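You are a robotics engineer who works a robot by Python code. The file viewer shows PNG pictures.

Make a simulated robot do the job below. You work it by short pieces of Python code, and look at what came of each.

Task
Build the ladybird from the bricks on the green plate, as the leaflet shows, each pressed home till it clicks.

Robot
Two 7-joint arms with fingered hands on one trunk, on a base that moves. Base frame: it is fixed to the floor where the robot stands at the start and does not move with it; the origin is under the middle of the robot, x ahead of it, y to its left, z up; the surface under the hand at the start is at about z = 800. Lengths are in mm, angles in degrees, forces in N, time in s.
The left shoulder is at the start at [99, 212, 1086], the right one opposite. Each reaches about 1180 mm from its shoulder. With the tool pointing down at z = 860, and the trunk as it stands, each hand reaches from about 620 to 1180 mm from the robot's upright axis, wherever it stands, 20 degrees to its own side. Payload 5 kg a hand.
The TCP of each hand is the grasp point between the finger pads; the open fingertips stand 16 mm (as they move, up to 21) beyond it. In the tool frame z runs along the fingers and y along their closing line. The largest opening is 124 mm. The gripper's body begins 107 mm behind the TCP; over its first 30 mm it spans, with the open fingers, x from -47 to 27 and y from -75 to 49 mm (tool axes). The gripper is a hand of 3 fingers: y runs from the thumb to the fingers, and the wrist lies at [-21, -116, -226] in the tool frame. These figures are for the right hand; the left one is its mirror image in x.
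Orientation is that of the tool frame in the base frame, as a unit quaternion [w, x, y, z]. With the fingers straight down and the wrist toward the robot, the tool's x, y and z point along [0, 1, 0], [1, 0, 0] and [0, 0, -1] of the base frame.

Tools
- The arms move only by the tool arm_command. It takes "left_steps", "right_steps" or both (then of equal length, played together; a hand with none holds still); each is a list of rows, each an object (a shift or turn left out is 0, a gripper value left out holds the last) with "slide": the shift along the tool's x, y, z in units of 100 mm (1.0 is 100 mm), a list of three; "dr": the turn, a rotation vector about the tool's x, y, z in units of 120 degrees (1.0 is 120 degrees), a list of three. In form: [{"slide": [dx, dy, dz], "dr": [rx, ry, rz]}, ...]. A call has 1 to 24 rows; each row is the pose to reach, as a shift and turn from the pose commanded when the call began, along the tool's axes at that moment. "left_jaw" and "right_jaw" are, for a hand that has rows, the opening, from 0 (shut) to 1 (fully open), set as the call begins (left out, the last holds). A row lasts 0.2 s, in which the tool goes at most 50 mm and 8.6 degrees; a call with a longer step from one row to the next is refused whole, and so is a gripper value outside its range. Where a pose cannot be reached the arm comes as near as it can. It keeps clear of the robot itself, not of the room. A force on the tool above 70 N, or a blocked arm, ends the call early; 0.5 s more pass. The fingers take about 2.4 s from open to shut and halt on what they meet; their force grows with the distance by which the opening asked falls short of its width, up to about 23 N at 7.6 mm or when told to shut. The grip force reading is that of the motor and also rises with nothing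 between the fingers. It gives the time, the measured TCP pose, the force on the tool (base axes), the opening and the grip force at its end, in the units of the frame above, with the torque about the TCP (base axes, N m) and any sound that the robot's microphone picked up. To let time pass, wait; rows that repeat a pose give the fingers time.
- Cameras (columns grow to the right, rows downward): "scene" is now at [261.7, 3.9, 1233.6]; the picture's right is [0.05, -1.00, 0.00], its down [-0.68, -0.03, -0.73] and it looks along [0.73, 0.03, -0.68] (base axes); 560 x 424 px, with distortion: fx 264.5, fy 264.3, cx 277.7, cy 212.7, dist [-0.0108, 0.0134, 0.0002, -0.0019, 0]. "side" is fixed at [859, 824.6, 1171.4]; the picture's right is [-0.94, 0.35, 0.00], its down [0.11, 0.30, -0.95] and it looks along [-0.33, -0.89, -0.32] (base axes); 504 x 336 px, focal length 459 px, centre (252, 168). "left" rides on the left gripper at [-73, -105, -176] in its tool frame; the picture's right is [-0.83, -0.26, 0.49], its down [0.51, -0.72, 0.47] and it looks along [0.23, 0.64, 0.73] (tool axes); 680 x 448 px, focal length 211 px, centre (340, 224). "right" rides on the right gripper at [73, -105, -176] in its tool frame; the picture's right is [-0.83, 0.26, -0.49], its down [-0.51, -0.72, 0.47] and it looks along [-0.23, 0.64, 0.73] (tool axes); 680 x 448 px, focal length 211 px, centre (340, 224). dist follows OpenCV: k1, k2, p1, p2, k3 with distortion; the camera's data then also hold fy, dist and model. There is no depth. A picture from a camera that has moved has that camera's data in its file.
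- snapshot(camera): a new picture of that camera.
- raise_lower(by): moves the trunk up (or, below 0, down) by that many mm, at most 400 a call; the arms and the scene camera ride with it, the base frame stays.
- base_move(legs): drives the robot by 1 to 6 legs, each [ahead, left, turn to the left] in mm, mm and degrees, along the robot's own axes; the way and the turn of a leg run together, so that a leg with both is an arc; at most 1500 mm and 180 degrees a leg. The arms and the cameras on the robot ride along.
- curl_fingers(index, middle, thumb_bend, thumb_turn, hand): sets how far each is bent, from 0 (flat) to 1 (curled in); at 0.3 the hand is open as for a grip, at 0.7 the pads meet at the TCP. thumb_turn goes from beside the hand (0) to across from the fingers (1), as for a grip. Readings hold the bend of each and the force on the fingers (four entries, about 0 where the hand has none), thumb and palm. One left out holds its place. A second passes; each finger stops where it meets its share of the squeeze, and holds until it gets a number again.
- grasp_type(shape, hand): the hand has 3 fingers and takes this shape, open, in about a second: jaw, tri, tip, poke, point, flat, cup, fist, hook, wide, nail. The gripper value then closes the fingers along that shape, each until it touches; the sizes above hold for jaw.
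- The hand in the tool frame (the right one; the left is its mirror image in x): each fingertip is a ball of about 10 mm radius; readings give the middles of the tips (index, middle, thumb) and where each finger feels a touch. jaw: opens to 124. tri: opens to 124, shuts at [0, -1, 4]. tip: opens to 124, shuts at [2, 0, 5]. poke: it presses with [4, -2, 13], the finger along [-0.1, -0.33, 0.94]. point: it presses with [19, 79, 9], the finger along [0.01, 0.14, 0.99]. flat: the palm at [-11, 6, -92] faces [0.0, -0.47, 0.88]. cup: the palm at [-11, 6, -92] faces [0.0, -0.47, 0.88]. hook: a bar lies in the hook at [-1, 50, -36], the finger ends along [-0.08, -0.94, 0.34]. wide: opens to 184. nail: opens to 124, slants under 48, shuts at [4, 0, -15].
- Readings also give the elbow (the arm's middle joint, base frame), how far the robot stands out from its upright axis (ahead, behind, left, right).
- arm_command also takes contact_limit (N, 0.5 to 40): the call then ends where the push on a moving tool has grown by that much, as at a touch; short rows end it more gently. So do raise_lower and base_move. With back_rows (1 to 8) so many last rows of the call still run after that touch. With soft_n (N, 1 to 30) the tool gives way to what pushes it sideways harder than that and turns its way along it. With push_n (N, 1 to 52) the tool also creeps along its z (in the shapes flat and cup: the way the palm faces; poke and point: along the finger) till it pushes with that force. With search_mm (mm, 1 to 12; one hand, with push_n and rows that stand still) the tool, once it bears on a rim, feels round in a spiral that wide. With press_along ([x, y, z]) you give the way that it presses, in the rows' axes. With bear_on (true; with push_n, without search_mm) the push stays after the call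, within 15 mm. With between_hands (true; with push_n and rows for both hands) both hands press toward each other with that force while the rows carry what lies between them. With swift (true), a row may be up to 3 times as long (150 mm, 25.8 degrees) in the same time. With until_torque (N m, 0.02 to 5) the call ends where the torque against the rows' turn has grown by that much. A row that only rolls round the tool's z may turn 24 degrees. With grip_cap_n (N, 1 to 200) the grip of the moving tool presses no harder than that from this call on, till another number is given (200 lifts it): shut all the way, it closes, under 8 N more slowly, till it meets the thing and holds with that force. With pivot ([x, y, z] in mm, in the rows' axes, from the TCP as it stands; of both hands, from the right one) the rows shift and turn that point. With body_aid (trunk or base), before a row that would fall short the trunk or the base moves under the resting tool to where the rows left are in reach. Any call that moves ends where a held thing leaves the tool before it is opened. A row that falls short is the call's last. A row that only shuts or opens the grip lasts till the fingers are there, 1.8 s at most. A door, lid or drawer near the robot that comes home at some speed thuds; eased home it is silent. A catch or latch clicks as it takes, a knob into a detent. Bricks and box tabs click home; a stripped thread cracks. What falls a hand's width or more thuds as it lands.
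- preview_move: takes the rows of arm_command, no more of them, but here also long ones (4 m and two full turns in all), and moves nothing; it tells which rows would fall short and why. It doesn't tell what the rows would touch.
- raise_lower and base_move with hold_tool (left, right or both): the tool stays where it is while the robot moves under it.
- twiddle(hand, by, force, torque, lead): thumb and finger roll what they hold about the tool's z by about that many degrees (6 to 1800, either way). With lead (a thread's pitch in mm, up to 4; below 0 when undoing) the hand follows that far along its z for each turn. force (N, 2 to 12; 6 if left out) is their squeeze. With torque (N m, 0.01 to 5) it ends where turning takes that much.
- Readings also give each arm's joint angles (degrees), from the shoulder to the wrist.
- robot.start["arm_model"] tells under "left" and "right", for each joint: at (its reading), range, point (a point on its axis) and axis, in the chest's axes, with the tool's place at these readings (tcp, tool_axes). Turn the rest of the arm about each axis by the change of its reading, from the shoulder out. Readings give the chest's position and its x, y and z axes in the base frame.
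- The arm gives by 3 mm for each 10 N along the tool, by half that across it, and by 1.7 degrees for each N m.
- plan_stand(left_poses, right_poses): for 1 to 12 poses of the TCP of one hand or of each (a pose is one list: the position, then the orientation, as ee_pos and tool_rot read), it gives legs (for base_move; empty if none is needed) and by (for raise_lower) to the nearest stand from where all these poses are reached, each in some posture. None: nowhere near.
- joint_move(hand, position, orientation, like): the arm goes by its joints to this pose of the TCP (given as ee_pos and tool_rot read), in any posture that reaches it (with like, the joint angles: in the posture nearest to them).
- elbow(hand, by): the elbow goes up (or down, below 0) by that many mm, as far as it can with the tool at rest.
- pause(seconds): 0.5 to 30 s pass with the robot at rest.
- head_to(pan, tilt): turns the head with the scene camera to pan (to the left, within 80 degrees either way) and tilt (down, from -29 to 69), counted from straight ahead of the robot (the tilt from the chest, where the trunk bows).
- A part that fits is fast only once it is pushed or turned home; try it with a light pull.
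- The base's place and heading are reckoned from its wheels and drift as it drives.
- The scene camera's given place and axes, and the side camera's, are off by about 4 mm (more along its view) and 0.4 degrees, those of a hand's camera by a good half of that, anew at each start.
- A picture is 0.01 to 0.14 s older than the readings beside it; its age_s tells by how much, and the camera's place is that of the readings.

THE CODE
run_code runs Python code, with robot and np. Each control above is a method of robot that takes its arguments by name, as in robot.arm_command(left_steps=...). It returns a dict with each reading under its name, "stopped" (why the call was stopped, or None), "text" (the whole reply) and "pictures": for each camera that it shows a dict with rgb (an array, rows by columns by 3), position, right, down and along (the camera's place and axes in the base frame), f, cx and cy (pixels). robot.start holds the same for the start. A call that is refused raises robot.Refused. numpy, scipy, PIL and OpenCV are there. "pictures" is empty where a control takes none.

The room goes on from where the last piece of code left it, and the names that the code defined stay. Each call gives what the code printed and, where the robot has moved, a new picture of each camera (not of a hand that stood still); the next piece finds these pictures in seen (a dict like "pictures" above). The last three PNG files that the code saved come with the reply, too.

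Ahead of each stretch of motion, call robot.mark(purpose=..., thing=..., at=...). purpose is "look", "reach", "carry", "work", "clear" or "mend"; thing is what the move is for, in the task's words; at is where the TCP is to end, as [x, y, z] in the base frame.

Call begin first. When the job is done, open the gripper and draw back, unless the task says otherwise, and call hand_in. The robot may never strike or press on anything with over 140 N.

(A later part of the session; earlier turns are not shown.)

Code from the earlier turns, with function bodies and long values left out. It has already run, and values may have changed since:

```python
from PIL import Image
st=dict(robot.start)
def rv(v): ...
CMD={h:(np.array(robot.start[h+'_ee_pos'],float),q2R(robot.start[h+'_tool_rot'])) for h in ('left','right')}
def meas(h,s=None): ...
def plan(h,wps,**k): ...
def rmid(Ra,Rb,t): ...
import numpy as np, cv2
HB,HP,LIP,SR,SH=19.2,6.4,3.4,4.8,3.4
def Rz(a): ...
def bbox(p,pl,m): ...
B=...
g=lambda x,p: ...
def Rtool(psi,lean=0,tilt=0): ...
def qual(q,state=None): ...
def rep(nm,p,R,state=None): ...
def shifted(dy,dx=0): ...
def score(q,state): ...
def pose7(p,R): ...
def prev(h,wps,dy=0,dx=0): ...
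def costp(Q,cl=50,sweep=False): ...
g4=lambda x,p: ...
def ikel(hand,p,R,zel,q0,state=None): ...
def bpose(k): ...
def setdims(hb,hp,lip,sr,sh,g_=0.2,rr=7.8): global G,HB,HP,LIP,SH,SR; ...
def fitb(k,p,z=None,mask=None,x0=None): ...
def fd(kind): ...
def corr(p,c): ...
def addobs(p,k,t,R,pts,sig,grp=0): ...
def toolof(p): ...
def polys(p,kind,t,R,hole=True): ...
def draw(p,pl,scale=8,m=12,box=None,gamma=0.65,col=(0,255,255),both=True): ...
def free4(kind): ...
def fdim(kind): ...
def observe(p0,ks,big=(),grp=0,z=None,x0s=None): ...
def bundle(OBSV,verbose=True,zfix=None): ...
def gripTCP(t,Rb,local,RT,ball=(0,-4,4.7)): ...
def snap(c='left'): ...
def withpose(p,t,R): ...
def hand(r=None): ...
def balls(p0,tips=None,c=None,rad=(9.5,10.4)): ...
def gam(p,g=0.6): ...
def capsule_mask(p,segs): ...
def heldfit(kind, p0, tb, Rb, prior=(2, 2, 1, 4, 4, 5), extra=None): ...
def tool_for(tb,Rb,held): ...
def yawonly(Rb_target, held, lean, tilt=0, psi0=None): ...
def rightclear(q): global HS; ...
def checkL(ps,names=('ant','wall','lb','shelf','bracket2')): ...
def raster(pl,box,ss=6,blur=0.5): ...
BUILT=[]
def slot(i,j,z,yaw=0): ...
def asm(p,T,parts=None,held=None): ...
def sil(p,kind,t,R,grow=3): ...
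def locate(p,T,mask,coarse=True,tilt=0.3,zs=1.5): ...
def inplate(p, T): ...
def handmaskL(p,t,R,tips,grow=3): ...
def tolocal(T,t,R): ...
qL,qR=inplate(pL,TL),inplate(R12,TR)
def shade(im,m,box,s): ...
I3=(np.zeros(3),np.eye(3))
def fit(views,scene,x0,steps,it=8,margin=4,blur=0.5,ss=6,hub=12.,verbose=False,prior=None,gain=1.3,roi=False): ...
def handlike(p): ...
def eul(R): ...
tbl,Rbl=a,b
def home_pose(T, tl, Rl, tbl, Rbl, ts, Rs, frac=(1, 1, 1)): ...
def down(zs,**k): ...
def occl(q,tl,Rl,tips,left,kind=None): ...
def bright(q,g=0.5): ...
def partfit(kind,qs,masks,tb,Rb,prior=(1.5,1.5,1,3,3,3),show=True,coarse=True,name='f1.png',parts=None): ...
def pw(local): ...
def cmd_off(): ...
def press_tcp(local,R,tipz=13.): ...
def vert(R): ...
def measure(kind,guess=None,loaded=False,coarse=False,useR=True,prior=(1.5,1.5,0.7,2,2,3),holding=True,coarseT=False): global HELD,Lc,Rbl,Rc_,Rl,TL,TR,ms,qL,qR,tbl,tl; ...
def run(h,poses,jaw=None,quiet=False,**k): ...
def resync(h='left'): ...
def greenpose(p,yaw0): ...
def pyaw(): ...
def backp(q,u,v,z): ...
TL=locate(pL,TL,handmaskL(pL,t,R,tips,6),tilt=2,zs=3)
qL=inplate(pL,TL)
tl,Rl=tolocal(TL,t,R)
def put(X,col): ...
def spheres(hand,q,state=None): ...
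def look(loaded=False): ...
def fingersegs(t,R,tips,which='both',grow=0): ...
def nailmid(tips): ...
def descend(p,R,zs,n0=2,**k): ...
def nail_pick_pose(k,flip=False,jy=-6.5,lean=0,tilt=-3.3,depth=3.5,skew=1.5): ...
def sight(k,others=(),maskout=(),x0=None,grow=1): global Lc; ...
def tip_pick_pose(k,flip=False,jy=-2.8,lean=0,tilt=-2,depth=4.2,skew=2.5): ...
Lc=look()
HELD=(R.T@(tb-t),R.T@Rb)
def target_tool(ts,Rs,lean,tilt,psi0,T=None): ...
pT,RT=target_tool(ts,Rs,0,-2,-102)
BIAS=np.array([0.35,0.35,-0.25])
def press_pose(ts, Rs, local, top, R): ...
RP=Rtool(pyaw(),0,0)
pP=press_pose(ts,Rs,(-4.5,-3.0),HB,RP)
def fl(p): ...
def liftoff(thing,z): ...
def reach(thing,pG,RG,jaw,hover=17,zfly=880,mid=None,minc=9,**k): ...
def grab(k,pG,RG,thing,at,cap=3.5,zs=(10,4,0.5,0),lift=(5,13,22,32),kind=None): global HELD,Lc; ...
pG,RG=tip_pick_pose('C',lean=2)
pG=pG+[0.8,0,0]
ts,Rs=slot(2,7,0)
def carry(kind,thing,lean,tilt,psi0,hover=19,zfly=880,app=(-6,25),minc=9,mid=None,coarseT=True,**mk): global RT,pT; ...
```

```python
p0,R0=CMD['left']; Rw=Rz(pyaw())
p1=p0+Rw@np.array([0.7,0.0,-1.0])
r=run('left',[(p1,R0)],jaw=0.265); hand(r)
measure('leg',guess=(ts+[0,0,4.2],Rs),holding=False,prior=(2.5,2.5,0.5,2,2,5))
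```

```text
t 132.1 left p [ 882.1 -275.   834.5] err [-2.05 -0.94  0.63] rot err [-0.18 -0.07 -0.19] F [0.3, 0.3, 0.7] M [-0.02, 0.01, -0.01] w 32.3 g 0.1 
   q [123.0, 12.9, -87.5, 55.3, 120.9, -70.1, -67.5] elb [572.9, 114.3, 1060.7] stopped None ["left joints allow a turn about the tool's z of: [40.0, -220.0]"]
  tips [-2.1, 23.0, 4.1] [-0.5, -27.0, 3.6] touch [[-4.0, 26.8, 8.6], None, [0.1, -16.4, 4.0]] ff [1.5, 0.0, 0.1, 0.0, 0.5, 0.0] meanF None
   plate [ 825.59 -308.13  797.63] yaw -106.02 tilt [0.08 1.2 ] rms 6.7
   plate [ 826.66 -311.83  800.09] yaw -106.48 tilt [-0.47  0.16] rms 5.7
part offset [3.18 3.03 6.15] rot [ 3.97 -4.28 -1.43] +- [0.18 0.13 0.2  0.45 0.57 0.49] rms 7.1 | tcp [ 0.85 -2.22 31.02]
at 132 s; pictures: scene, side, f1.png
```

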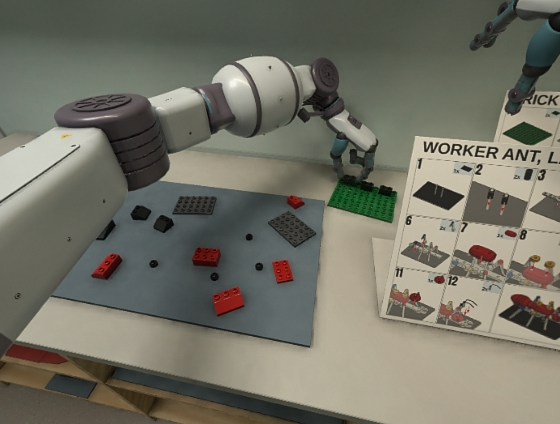

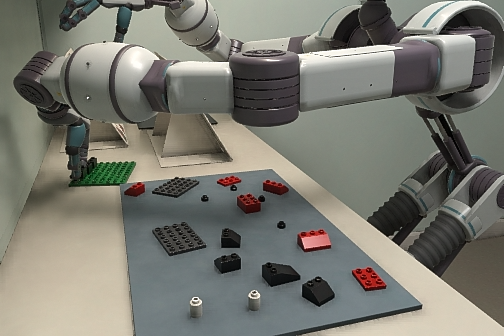

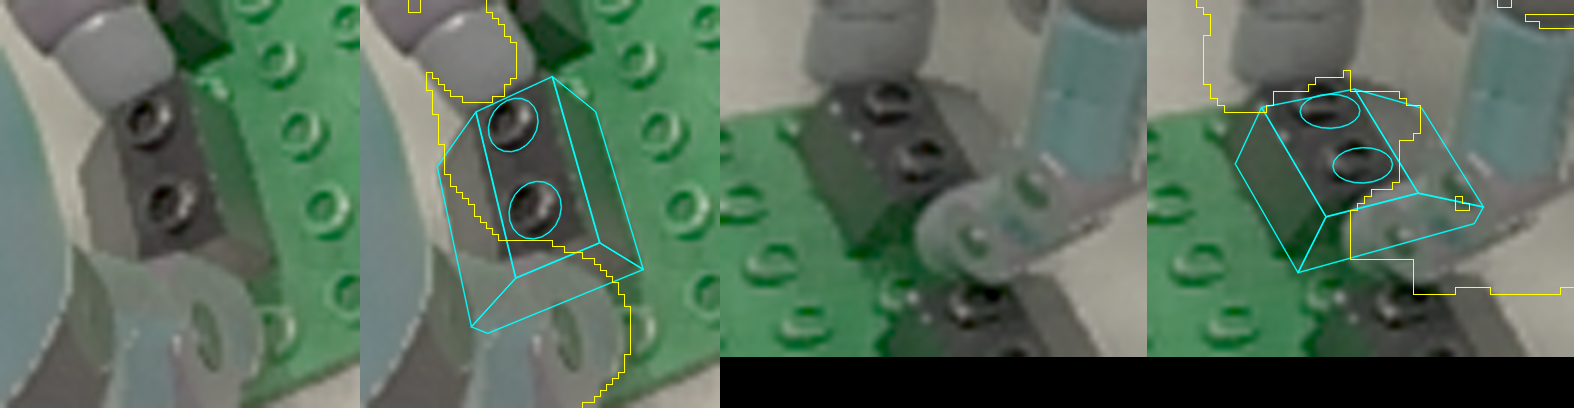

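```python
measure('leg',holding=False,prior=(2.5,2.5,3,2,2,3),coarse=True)
```

```text
plate [ 825.32 -308.93  796.9 ] yaw -106.08 tilt [0.1  1.34] rms 6.8
   plate [ 826.73 -311.83  800.  ] yaw -106.49 tilt [-0.46  0.17] rms 6.1
part offset [-1.99  0.2  13.32] rot [0.83 1.75 0.37] +- [0.15 0.1  0.18 0.36 0.36 0.35] rms 6.6 | tcp [ 0.06 -2.22 31.89]
at 132 s; pictures: f1.png
```

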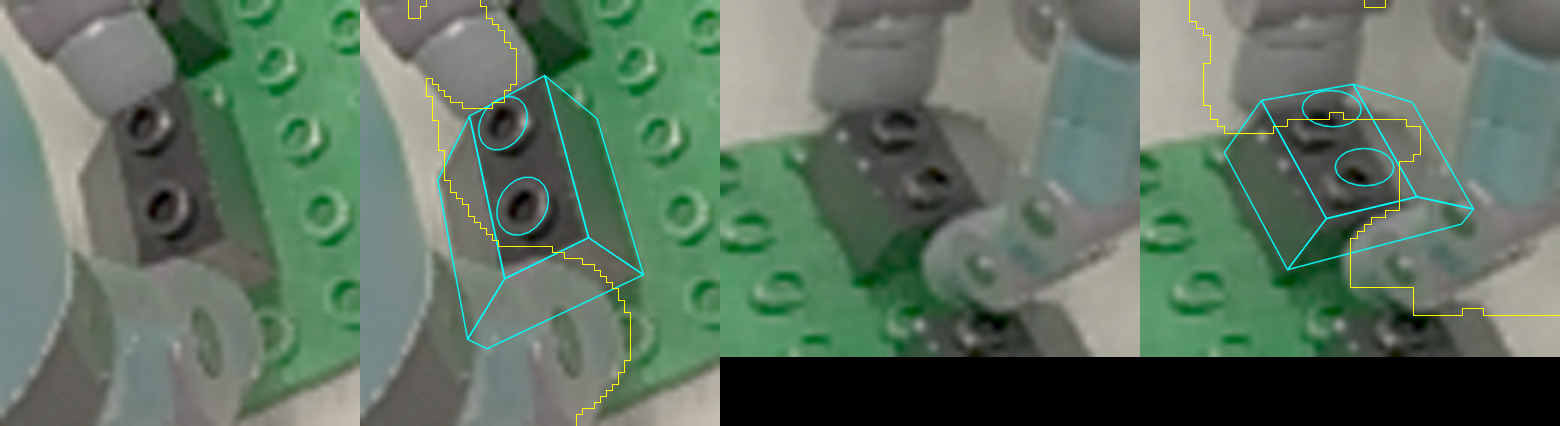

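```python
def ovl(q,s=5,m=8,gamma=0.7,extra=()):
    pl=asm(q,I3,None)+list(extra); box=bbox(q,pl,m); return draw(q,pl,s,box=box,gamma=gamma)
Image.fromarray(ovl(qL)).save('a.png'); Image.fromarray(ovl(qR)).save('b.png')
```

```text
at 132 s; pictures: a.png, b.png
```

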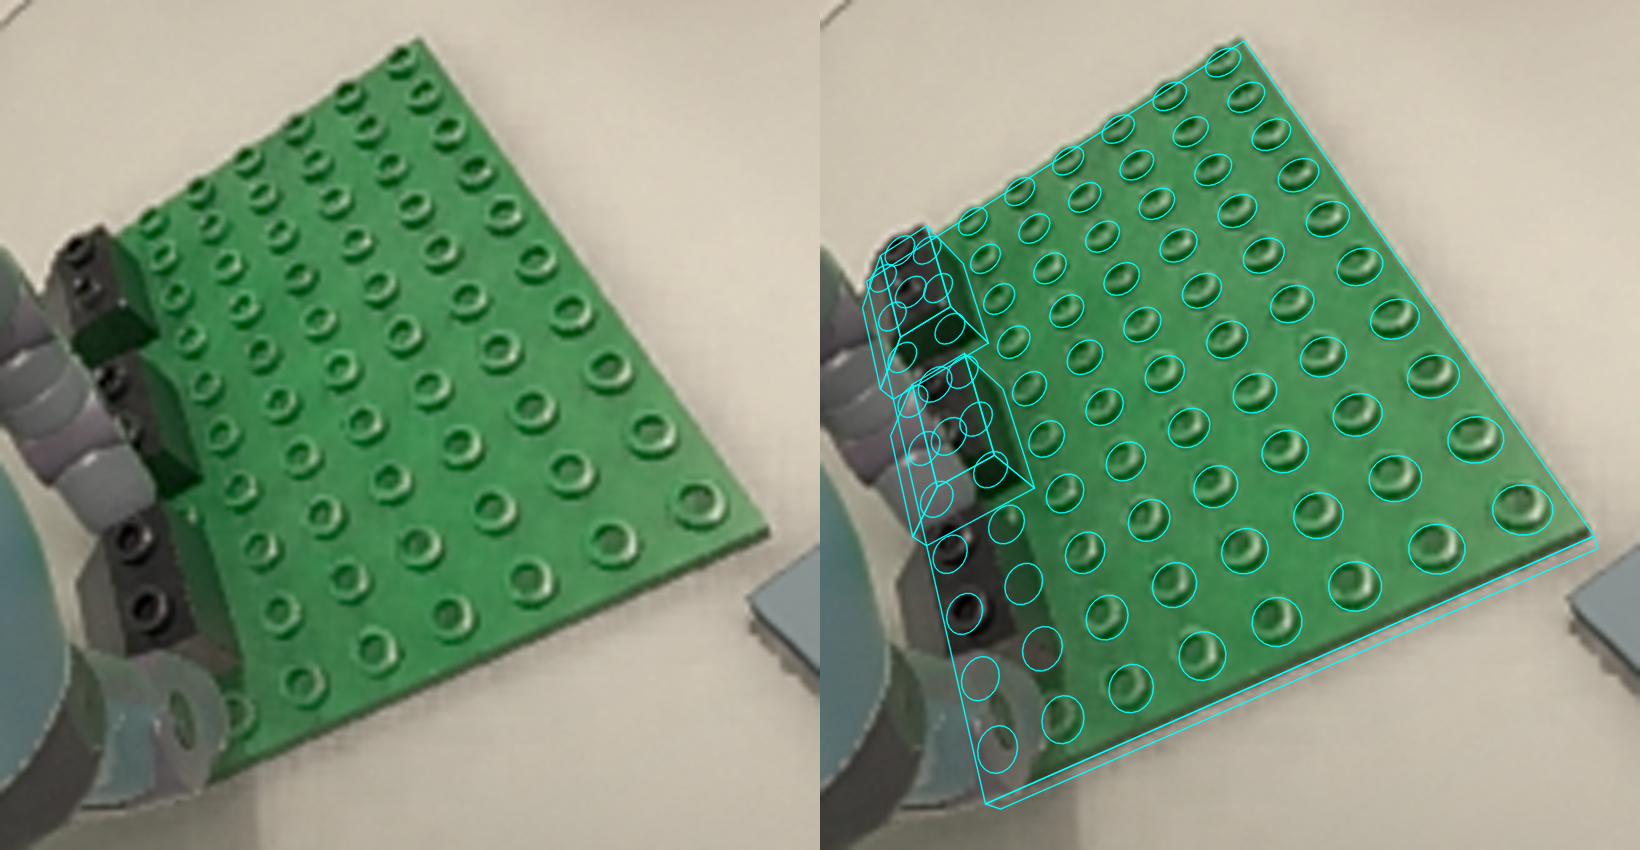

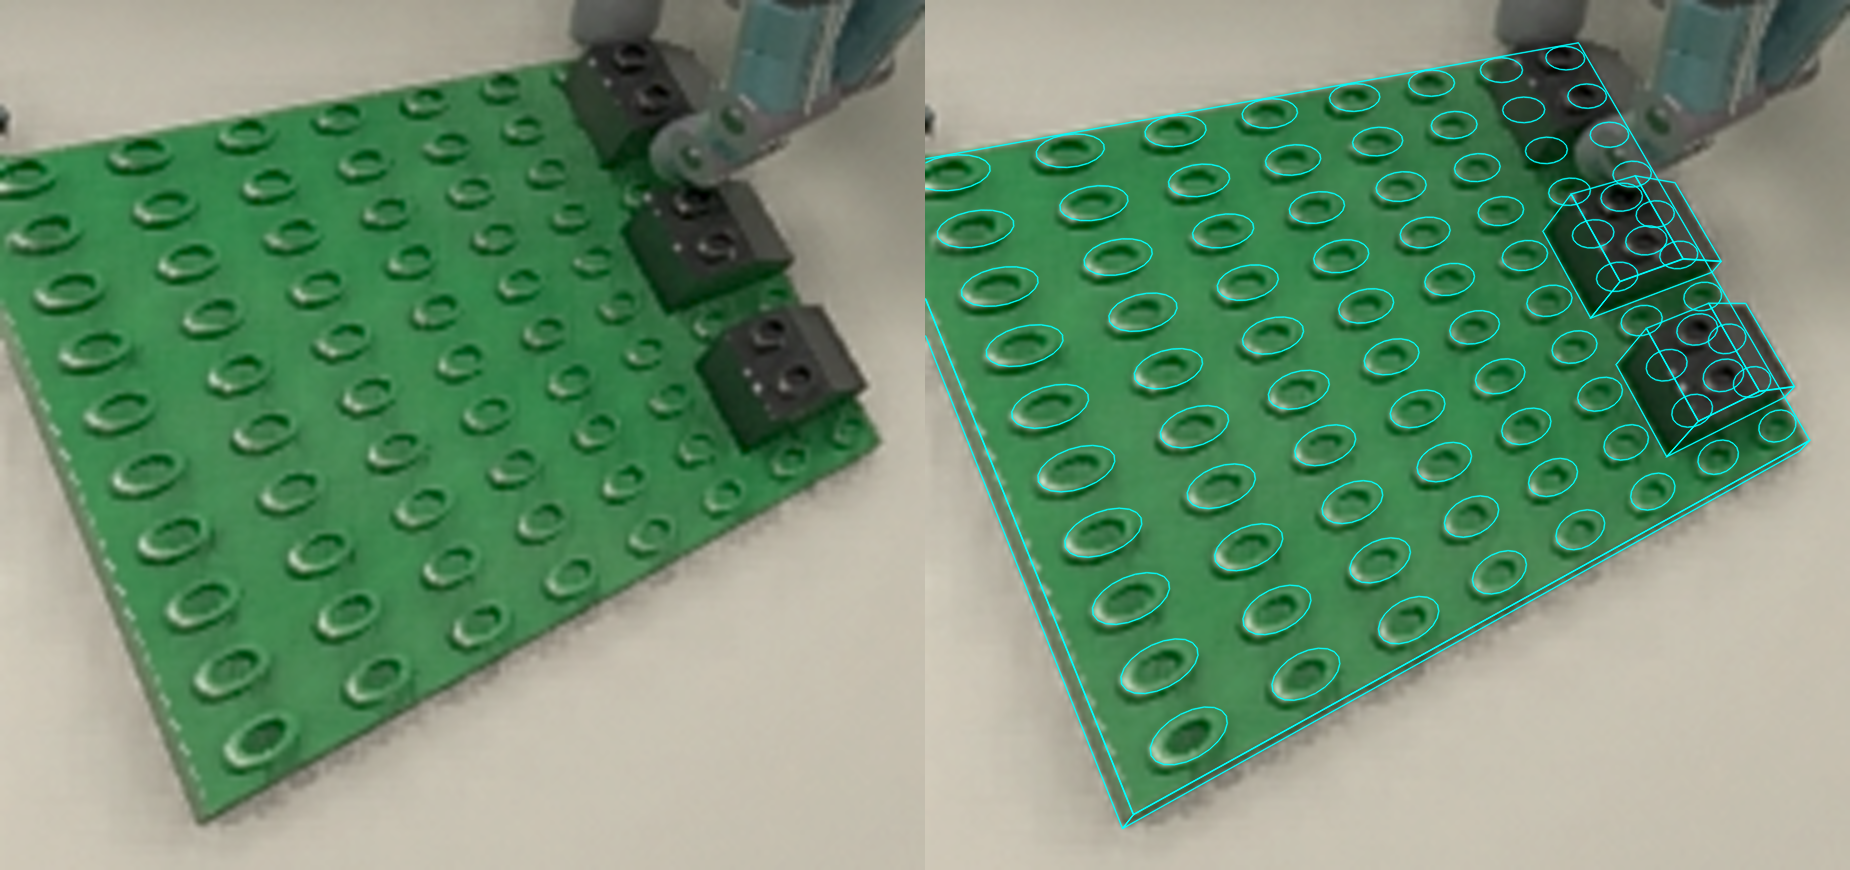

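```python
_measure=measure
def level():
    global TL
    TL=(np.r_[TL[0][:2],799.6],rv(np.radians([0,0,0]))@Rz(pyaw()))
def measure(kind,**k):
    k.setdefault('coarseT',True); level(); return _measure(kind,**k)
measure('leg',holding=False,prior=(2.5,2.5,3,2,2,3),coarse=True)
```

```text
plate [ 825.36 -309.4   799.57] yaw -106.12 tilt [0.2  0.24] rms 6.2
   plate [ 826.62 -311.9   800.17] yaw -106.49 tilt [-0.41  0.19] rms 5.8
part offset [-1.64  0.78  8.41] rot [1.57 0.6  0.03] +- [0.12 0.08 0.13 0.32 0.33 0.31] rms 6.1 | tcp [-1.11 -2.69 28.69]
at 132 s; pictures: f1.png
```

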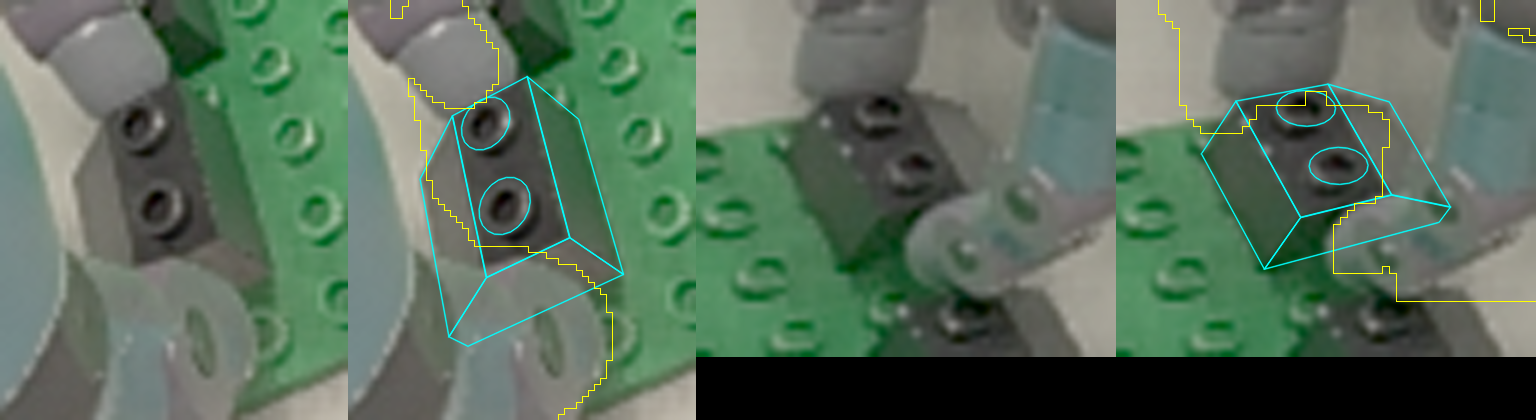

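```python
p0,R0=CMD['left']; Rw=Rz(pyaw())
r=run('left',[(p0+Rw@np.array(d),R0) for d in ([0.3,-0.1,2.5],[2.1,-0.4,3.3])]); hand(r)
measure('leg',holding=False,prior=(2.5,2.5,3,2,2,3),coarse=True)
```

```text
t 133.0 left p [ 882.7 -276.4  838.8] err [-0.49 -0.43  1.63] rot err [-0.18 -0.07 -0.19] F [0.2, 0.8, 0.7] M [-0.03, 0.01, -0.01] w 31.2 g 0.1 
   q [123.2, 12.8, -87.3, 55.4, 120.9, -70.3, -67.2] elb [573.6, 115.0, 1059.6] stopped None ["left joints allow a turn about the tool's z of: [40.0, -220.0]"]
  tips [-2.6, 25.1, 5.1] [0.1, -26.0, 3.5] touch None ff [0.2, 0.0, 0.0, 0.0, 0.2, 0.0] meanF None
   plate [ 826.05 -309.81  799.59] yaw -106.08 tilt [0.16 0.32] rms 6.4
   plate [ 826.38 -312.21  800.32] yaw -106.52 tilt [-0.27  0.29] rms 6.1
part offset [-0.02  0.61 11.83] rot [ 1.48  0.94 -0.17] +- [0.12 0.08 0.14 0.3  0.36 0.33] rms 6.5 | tcp [ 0.29 -2.78 32.33]
at 133 s; pictures: scene, left, side, f1.png
```

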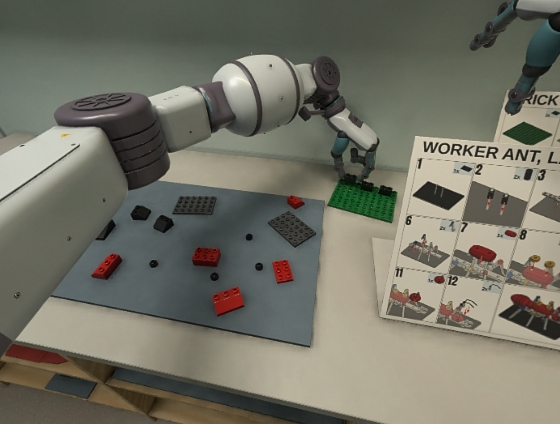

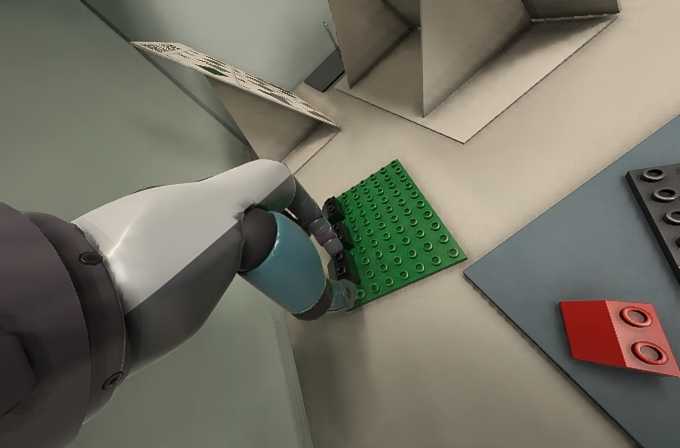

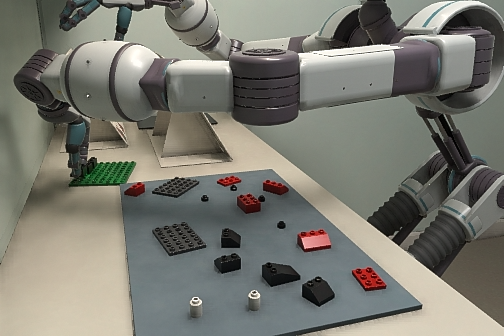

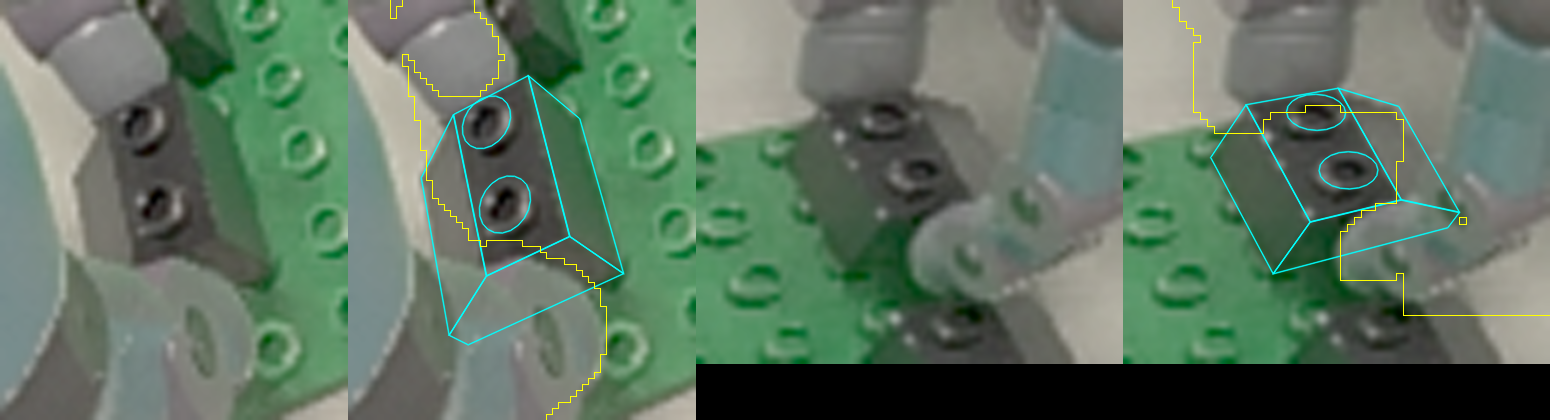

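```python
r=run('left',[CMD['left']],jaw=0.292); hand(r)
measure('leg',guess=(ts+[0,0,4.2],Rs),holding=False,prior=(2.5,2.5,0.5,2,2,5))
```

```text
t 133.9 left p [ 882.8 -276.3  838.9] err [-0.39 -0.33  1.73] rot err [-0.18 -0.07 -0.19] F [0.5, -0.3, 0.9] M [0.0, -0.01, -0.02] w 35.5 g 0.1 
   q [123.2, 12.8, -87.3, 55.4, 120.9, -70.3, -67.2] elb [573.6, 115.0, 1059.6] stopped None ["left joints allow a turn about the tool's z of: [40.0, -220.0]"]
  tips [-0.7, 26.9, 4.8] [-0.2, -28.4, 3.1] touch [[-4.8, 32.5, 13.7], None, None] ff [0.2, 0.0, 0.0, 0.0, 0.0, 0.0] meanF [-0.01, -0.12, 0.27]
   plate [ 825.78 -310.77  799.64] yaw -106.34 tilt [0.13 0.28] rms 6.2
   plate [ 826.19 -313.14  800.29] yaw -106.76 tilt [-0.34  0.24] rms 6.1
part offset [-0.45  0.62  3.8 ] rot [1.27 1.29 0.47] +- [0.12 0.09 0.13 0.3  0.36 0.36] rms 6.3 | tcp [-1.02 -2.96 32.31]
at 134 s; pictures: scene, left, side, f1.png
```

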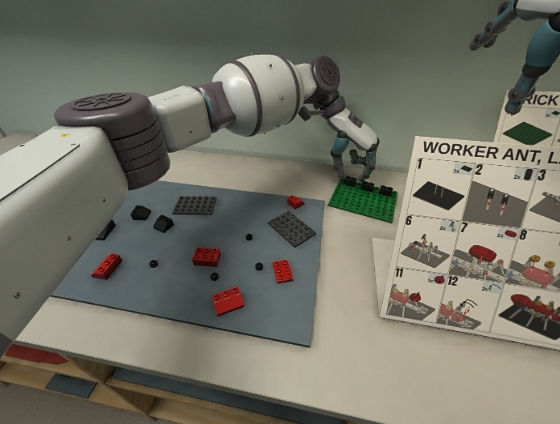

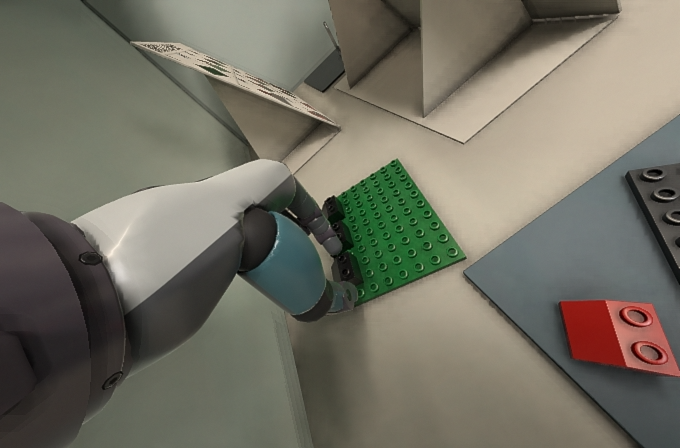

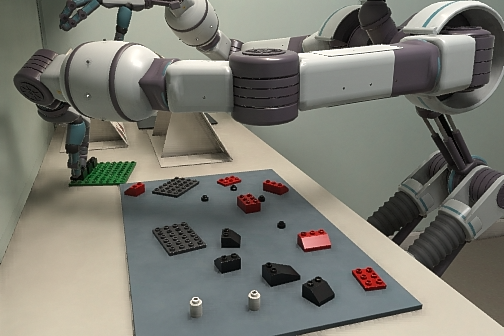

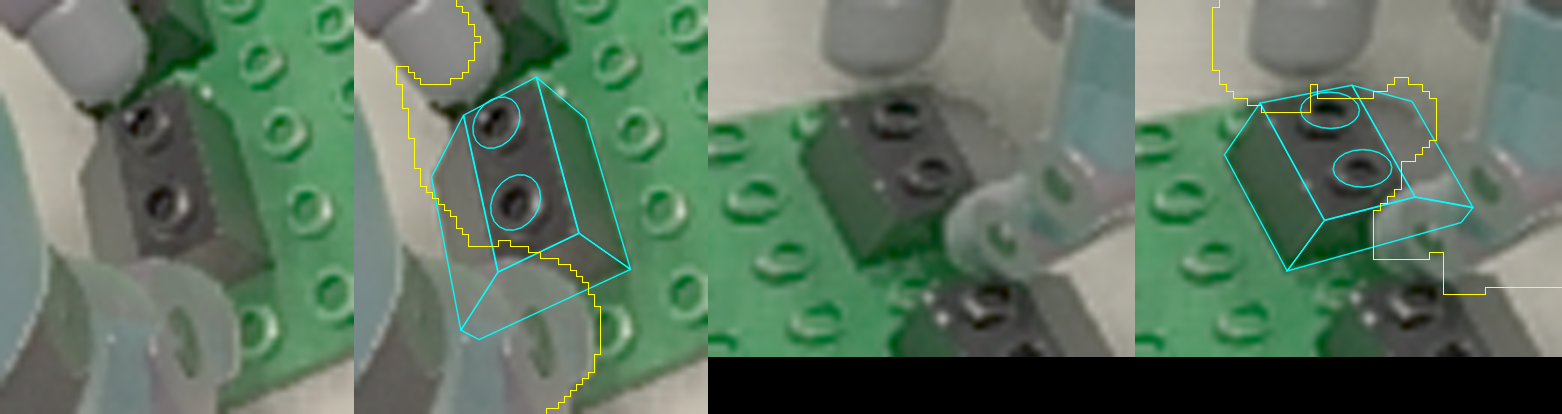

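```python
IDX=np.array([-4.4,6.3,5.0])
def idxloc():
    p,R=meas('left'); return Rs.T@(TL[1].T@(p+R@np.array(st['left_fingertips'][0])-TL[0])-ts)
def prepress(thing,local,top,RP_,rise=9,nrows=7,seenoff=None):
    # from the released grip to just above the top, tips shut; returns the touch pose
    global pP,RP
    RP=RP_; p0,R0=CMD['left']; Rw=Rz(pyaw())
    err=(TL[0]+TL[1]@tl)-p0; err[2]=0   # where the tool is seen, less where it was told to be
    c=pw(ts+Rs@np.array([local[0],local[1],0])); pP=c-RP@IDX-err; pP[2]=800+ts[2]+4.2+top+16.5
    print('touch pose',pP,'err',err)
    if checkL([(pP+[0,0,rise],RP),(pP-[0,0,5],RP)])<8: print('NOT RUN'); return None
    robot.mark(purpose='work',thing=thing,at=fl(pP-[0,0,4]))
    dz=pP[2]+rise-p0[2]
    run('left',[(p0+[0,0,dz*f],R0) for f in (0.35,0.8,1)],quiet=True)
    p1=CMD['left'][0]; ps=[(p1+(pP+[0,0,3]-p1)*np.array([min(1,(i+1)/4)]*2+[(i+1)/nrows]),rmid(R0,RP,min(1,(i+1)/4))) for i in range(nrows)]
    r=run('left',ps,jaw=0.0,grip_cap_n=8); hand(r); print('index at',idxloc()); return r
def pressdown(depth=20,step=4,d=(0,0)):
    p0,R0=CMD['left']; z0=p0[2]-pP[2]; n=int(np.ceil((z0+depth)/step))
    r=run('left',[(pP+[d[0],d[1],z0-(z0+depth)*(i+1)/n],RP) for i in range(n)]); hand(r); print('index at',idxloc()); return r
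r=prepress('leg 3 (black slope)',(-2.8,-3.5),HB,Rtool(pyaw(),3,0))
```

```text
touch pose [ 888.82 -269.41  846.3 ] err [-0.3  -0.24  0.  ]
2 rows {'ant': (131, 9), 'lb': (213, 5), 'wall': (9, 10), 'shelf': (217, 14), 'bracket2': (105, 14)} right arm 190 elbow z 1068 q [124.  12. -88.  53. 120. -73. -71.] ikerr 0.1
t 136.8 left p [ 886.6 -268.3  850.3] err [-2.22  1.11  1.  ] rot err [-0.06 -0.12  0.24] F [-0.5, -0.1, 0.4] M [-0.01, 0.0, 0.04] w 0.2 g 4.6 
   q [124.3, 11.8, -87.8, 53.2, 120.8, -73.1, -70.6] elb [576.5, 106.3, 1073.2] stopped None ["left joints allow a turn about the tool's z of: [40.0, -220.0]"]
  tips [-3.2, 8.1, 6.1] [-0.1, -10.3, 3.6] touch None ff [0.0, 0.1, 0.0, 0.1, 0.1, 0.0] meanF None
index at [-1.51 -4.45 38.3 ]
at 137 s; pictures: scene, left, side
```

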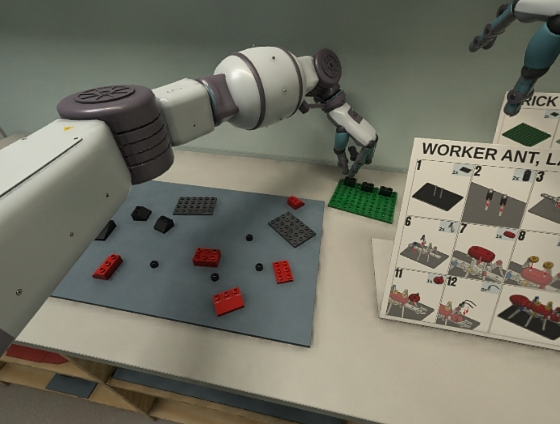

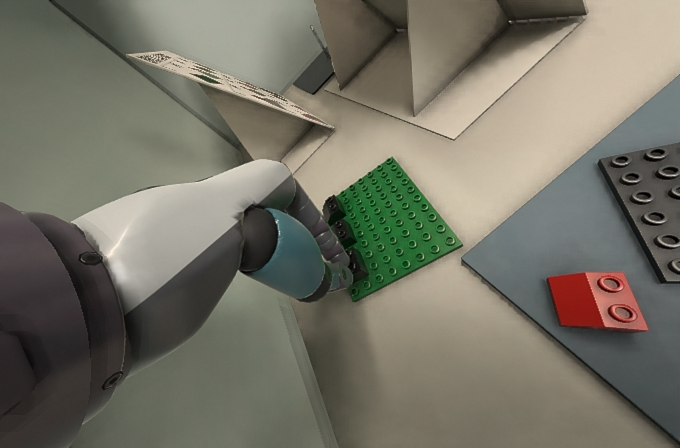

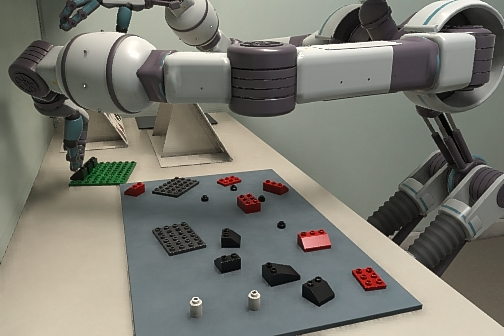

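```python
r=pressdown(20,d=(0.2,0))
measure('leg',guess=(ts+[0,0,0.5],Rs),holding=False,loaded=True,prior=(1,1,1.5,2,2,2))
```

```text
t 138.5 left p [ 888.4 -270.9  841.7] err [-0.62 -1.49 15.4 ] rot err [-0.75 -0.13  0.22] F [4.3, -2.6, 25.3] M [-0.21, 0.16, 0.07] w 0.2 g 7.9 
   q [123.2, 11.5, -87.0, 52.5, 120.3, -72.7, -71.2] elb [577.5, 103.1, 1064.6] stopped None ["left joints allow a turn about the tool's z of: [40.0, -220.0]", 'heard: click']
  tips [-3.8, 4.1, 5.3] [1.6, -10.0, 3.9] touch [[-5.0, 5.3, 11.6], None, None] ff [33.7, 0.0, 0.1, 0.0, 0.0, 0.0] meanF None
index at [-3.5  -2.63 30.51]
   plate [ 825.18 -311.09  799.78] yaw -106.43 tilt [0.16 0.28] rms 6.1
   plate [ 826.26 -313.96  800.45] yaw -106.74 tilt [-0.35  0.22] rms 5.9
part offset [-0.45  0.48  0.12] rot [1.97 1.59 0.16] +- [0.11 0.11 0.17 0.38 0.45 0.41] rms 7.5 | tcp [-7.86  1.15 36.03]
at 138 s; pictures: scene, left, side, f1.png
```

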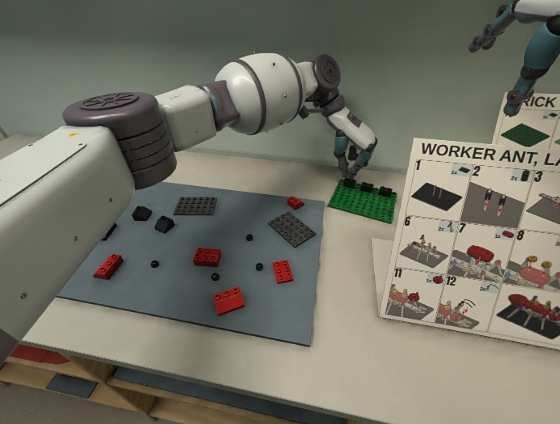

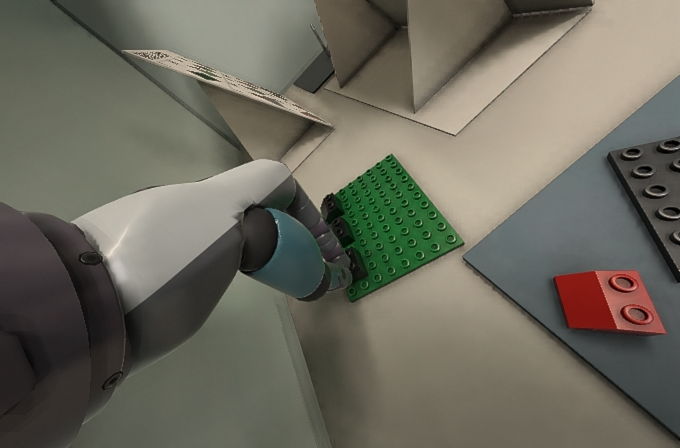

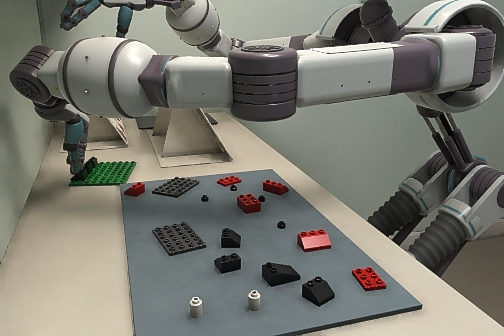

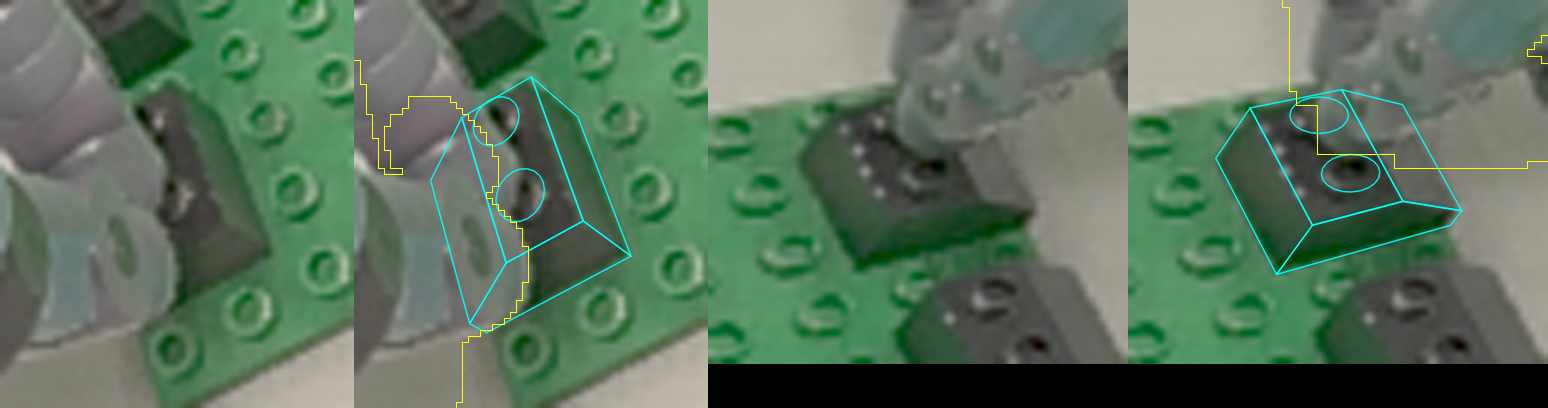

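```python
BUILT.append(('leg',ts,Rs))
for i in (8,5,2):
    t_,R_=slot(i,1,0,180); Rt=Rtool(pyaw()+2.5,0,-2); p_=pw(t_)+[0,0,20]
    print(i,p_); checkL([(p_+[0,30,60],Rt),(p_,Rt)])
liftoff('leg 3 (black slope)',858)
pG,RG=tip_pick_pose('D',flip=True); print(pG)
r=reach('leg 4 (black slope)',pG,RG,0.39)
if r: sight('D',others=('E','grey1'),grow=0)
```

```text
8 [ 765.57 -343.55  826.18]
2 rows {'ant': (54, 7), 'lb': (138, 5), 'wall': (120, 10), 'shelf': (193, 14), 'bracket2': (150, 15)} right arm 148 elbow z 1063 q [123.  16. -90.  76. 117. -61. -52.] ikerr 0.0
5 [ 779.14 -297.51  826.18]
2 rows {'ant': (65, 7), 'lb': (184, 5), 'wall': (109, 10), 'shelf': (195, 14), 'bracket2': (139, 15)} right arm 187 elbow z 1060 q [123.  19. -90.  76. 118. -63. -55.] ikerr 0.2
2 [ 792.72 -251.47  826.18]
2 rows {'ant': (77, 7), 'lb': (230, 5), 'wall': (98, 10), 'shelf': (196, 14), 'bracket2': (131, 15)} right arm 226 elbow z 1058 q [122.  23. -89.  76. 119. -65. -58.] ikerr 0.1
[652.41 155.62 827.39]
13 rows {'ant': (108, 5), 'lb': (231, 5), 'wall': (20, 10), 'shelf': (197, 14), 'bracket2': (81, 10)} right arm 198 elbow z 1071 q [122.  67. -87. 100. 127. -81. -79.] ikerr 0.2
t 142.5 left p [651.4 154.2 846.3] err [-1.01 -1.42  1.91] rot err [-0.27 -0.39  0.27] F [0.2, 0.1, 0.1] M [-0.01, 0.02, -0.01] w 46.6 g 0.0 
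   q [121.4, 67.7, -86.1, 100.0, 126.2, -80.5, -79.2] elb [318.7, 473.0, 1072.2] stopped None ["left joints allow a turn about the tool's z of: [110.0, -220.0]"]
  tips [-1.2, 34.1, 5.6] [-0.3, -35.0, 4.1] touch None ff [0.0, 0.1, 0.1, 0.0, 0.0, 0.0] meanF None
D [650.85 159.76  70.4 ] was [649.8 159.4  69.2] rms 4.9 tool-cmd [-1.24 -1.03  1.34]
E [ 679.19  228.73 -174.22] [ 678.2  228.  -174.6]
grey1 [731.42 115.11 806.83 -82.33] [729.9 114.9 -82.4]
at 143 s; pictures: scene, left, side, f1.png
```

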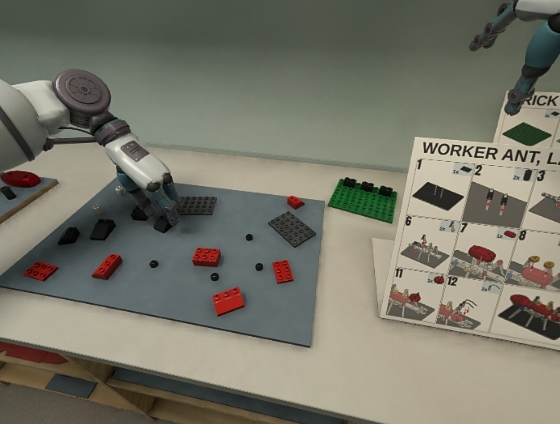

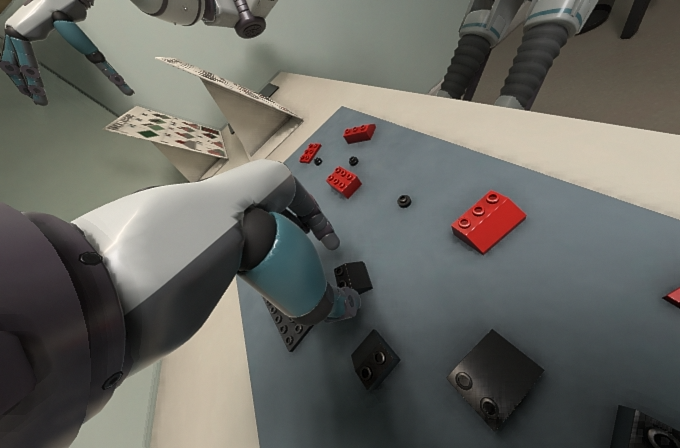

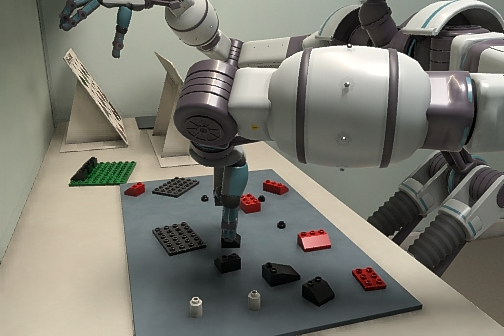

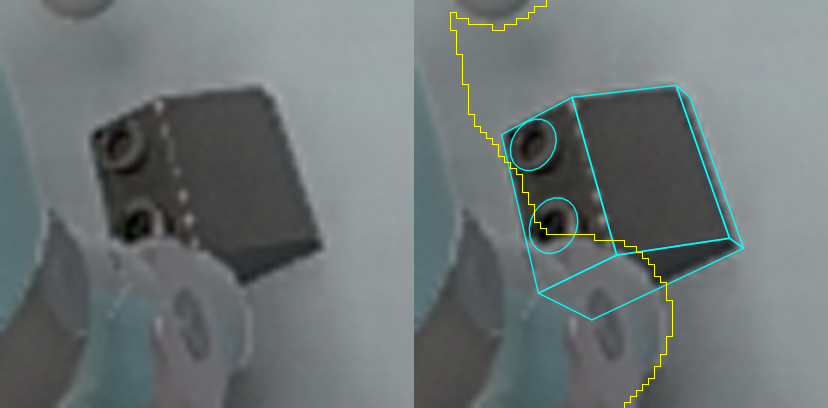

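```python
BALL=np.array([-1,-0.9,4.2])
def cmderr(f=0.8): return (Lc['tool'][0]-CMD['left'][0])*f
pG,RG=tip_pick_pose('D',flip=True,depth=3.5); pG=pG-cmderr()*[1,1,0.6]; print(pG)
ts,Rs=slot(8,1,0,180)
r=grab('D',pG,RG,'leg 4 (black slope)',pw(ts)+[0,0,25])
if not r['stopped'] and r['left_grip_width']>10:
    r=carry('leg','leg 4 (black slope)',0,-2,-104,hover=15,app=(5,25))
```

```text
[655.22 158.63 826.29]
t 143.5 left p [653.  158.4 827.6] err [-2.22 -0.23  1.31] rot err [-0.13 -0.28  0.31] F [0.0, -0.7, 0.4] M [0.01, 0.02, -0.01] w 46.6 g 0.0 
   q [119.7, 67.7, -86.3, 99.5, 125.4, -78.9, -79.5] elb [312.8, 473.0, 1064.8] stopped None ["left joints allow a turn about the tool's z of: [110.0, -220.0]"]
  tips [-1.2, 34.1, 5.6] [-0.3, -35.0, 4.1] touch None ff [0.0, 0.1, 0.0, 0.0, 0.0, 0.0] meanF None
  above target [-2.22 -0.23  1.31]
t 145.0 left p [652.4 158.2 826.7] err [-2.82 -0.43  0.41] rot err [-0.13 -0.28  0.31] F [0.1, 0.3, 0.2] M [-0.02, -0.02, 0.01] w 28.3 g 2.9 
   q [119.7, 67.8, -86.2, 99.4, 125.4, -78.9, -79.6] elb [313.4, 475.7, 1065.5] stopped None ["left joints allow a turn about the tool's z of: [110.0, -220.0]"]
  tips [-0.5, 23.5, 4.7] [0.8, -23.9, 3.4] touch [[-1.2, 15.8, 4.9], None, [-0.8, -15.2, 4.0]] ff [3.2, 0.1, 0.1, 0.0, 3.2, 0.0] meanF [0.16, -0.03, -0.11]
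t 146.4 left p [654.8 157.3 858.8] err [-0.42 -1.33  0.51] rot err [-0.14 -0.39  0.2 ] F [-0.4, 0.6, -0.3] M [-0.01, -0.03, 0.0] w 28.3 g 3.9 
   q [122.7, 67.8, -86.2, 99.6, 126.7, -80.9, -77.9] elb [313.6, 474.6, 1073.3] stopped None ["left joints allow a turn about the tool's z of: [110.0, -220.0]"]
  tips [-0.5, 23.5, 4.7] [0.8, -23.9, 3.4] touch [[-1.0, 16.2, 4.4], None, [-1.4, -14.9, 4.4]] ff [3.2, 0.0, 0.0, 0.0, 3.2, 0.0] meanF None
held fit [ 1.84  1.31  4.4  -0.14 -3.35  0.75] +- [0.16 0.08 0.22 0.39 0.41 0.19] rms 4.1
[650.52 162.7  842.96] [ 1.92 -3.   71.2 ]
HELD [-5.49 -3.85 15.2 ]
target [ 770.05 -348.14  821.51] [ 2.32 -2.77 73.55]
14 rows {'ant': (41, 7), 'lb': (134, 5), 'wall': (112, 10), 'shelf': (203, 14), 'bracket2': (134, 10)} right arm 139 elbow z 1068 q [124.  15. -90.  75. 118. -62. -52.] ikerr 0.2
t 149.6 left p [ 769.3 -347.   837.1] err [-0.75  1.14  0.59] rot err [ 0.49 -0.09 -0.09] F [0.1, 0.1, -0.8] M [-0.01, -0.01, 0.0] w 28.3 g 3.5 
   q [123.5, 14.9, -89.4, 75.1, 116.9, -62.8, -51.6] elb [570.6, 131.1, 1067.9] stopped None ["left joints allow a turn about the tool's z of: [120.0, -180.0]"]
  tips [-0.5, 23.5, 4.7] [0.8, -23.9, 3.4] touch [[-0.5, 15.7, 5.4], None, [-1.4, -15.3, 4.4]] ff [3.1, 0.0, 0.0, 0.0, 3.1, 0.1] meanF None
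   plate [ 825.7  -309.8   799.03] yaw -106.18 tilt [0.46 0.35] rms 5.7
   plate [ 825.7  -314.07  800.58] yaw -106.50 tilt [ 0.14 -0.25] rms 5.5
part offset [ 3.7   1.3  12.85] rot [ 0.33  2.12 -1.95] +- [0.06 0.04 0.1  0.25 0.31 0.17] rms 5.6 | tcp [ 4.43  4.17 30.86]
at 150 s; pictures: scene, left, side, a.png, f1.png
```

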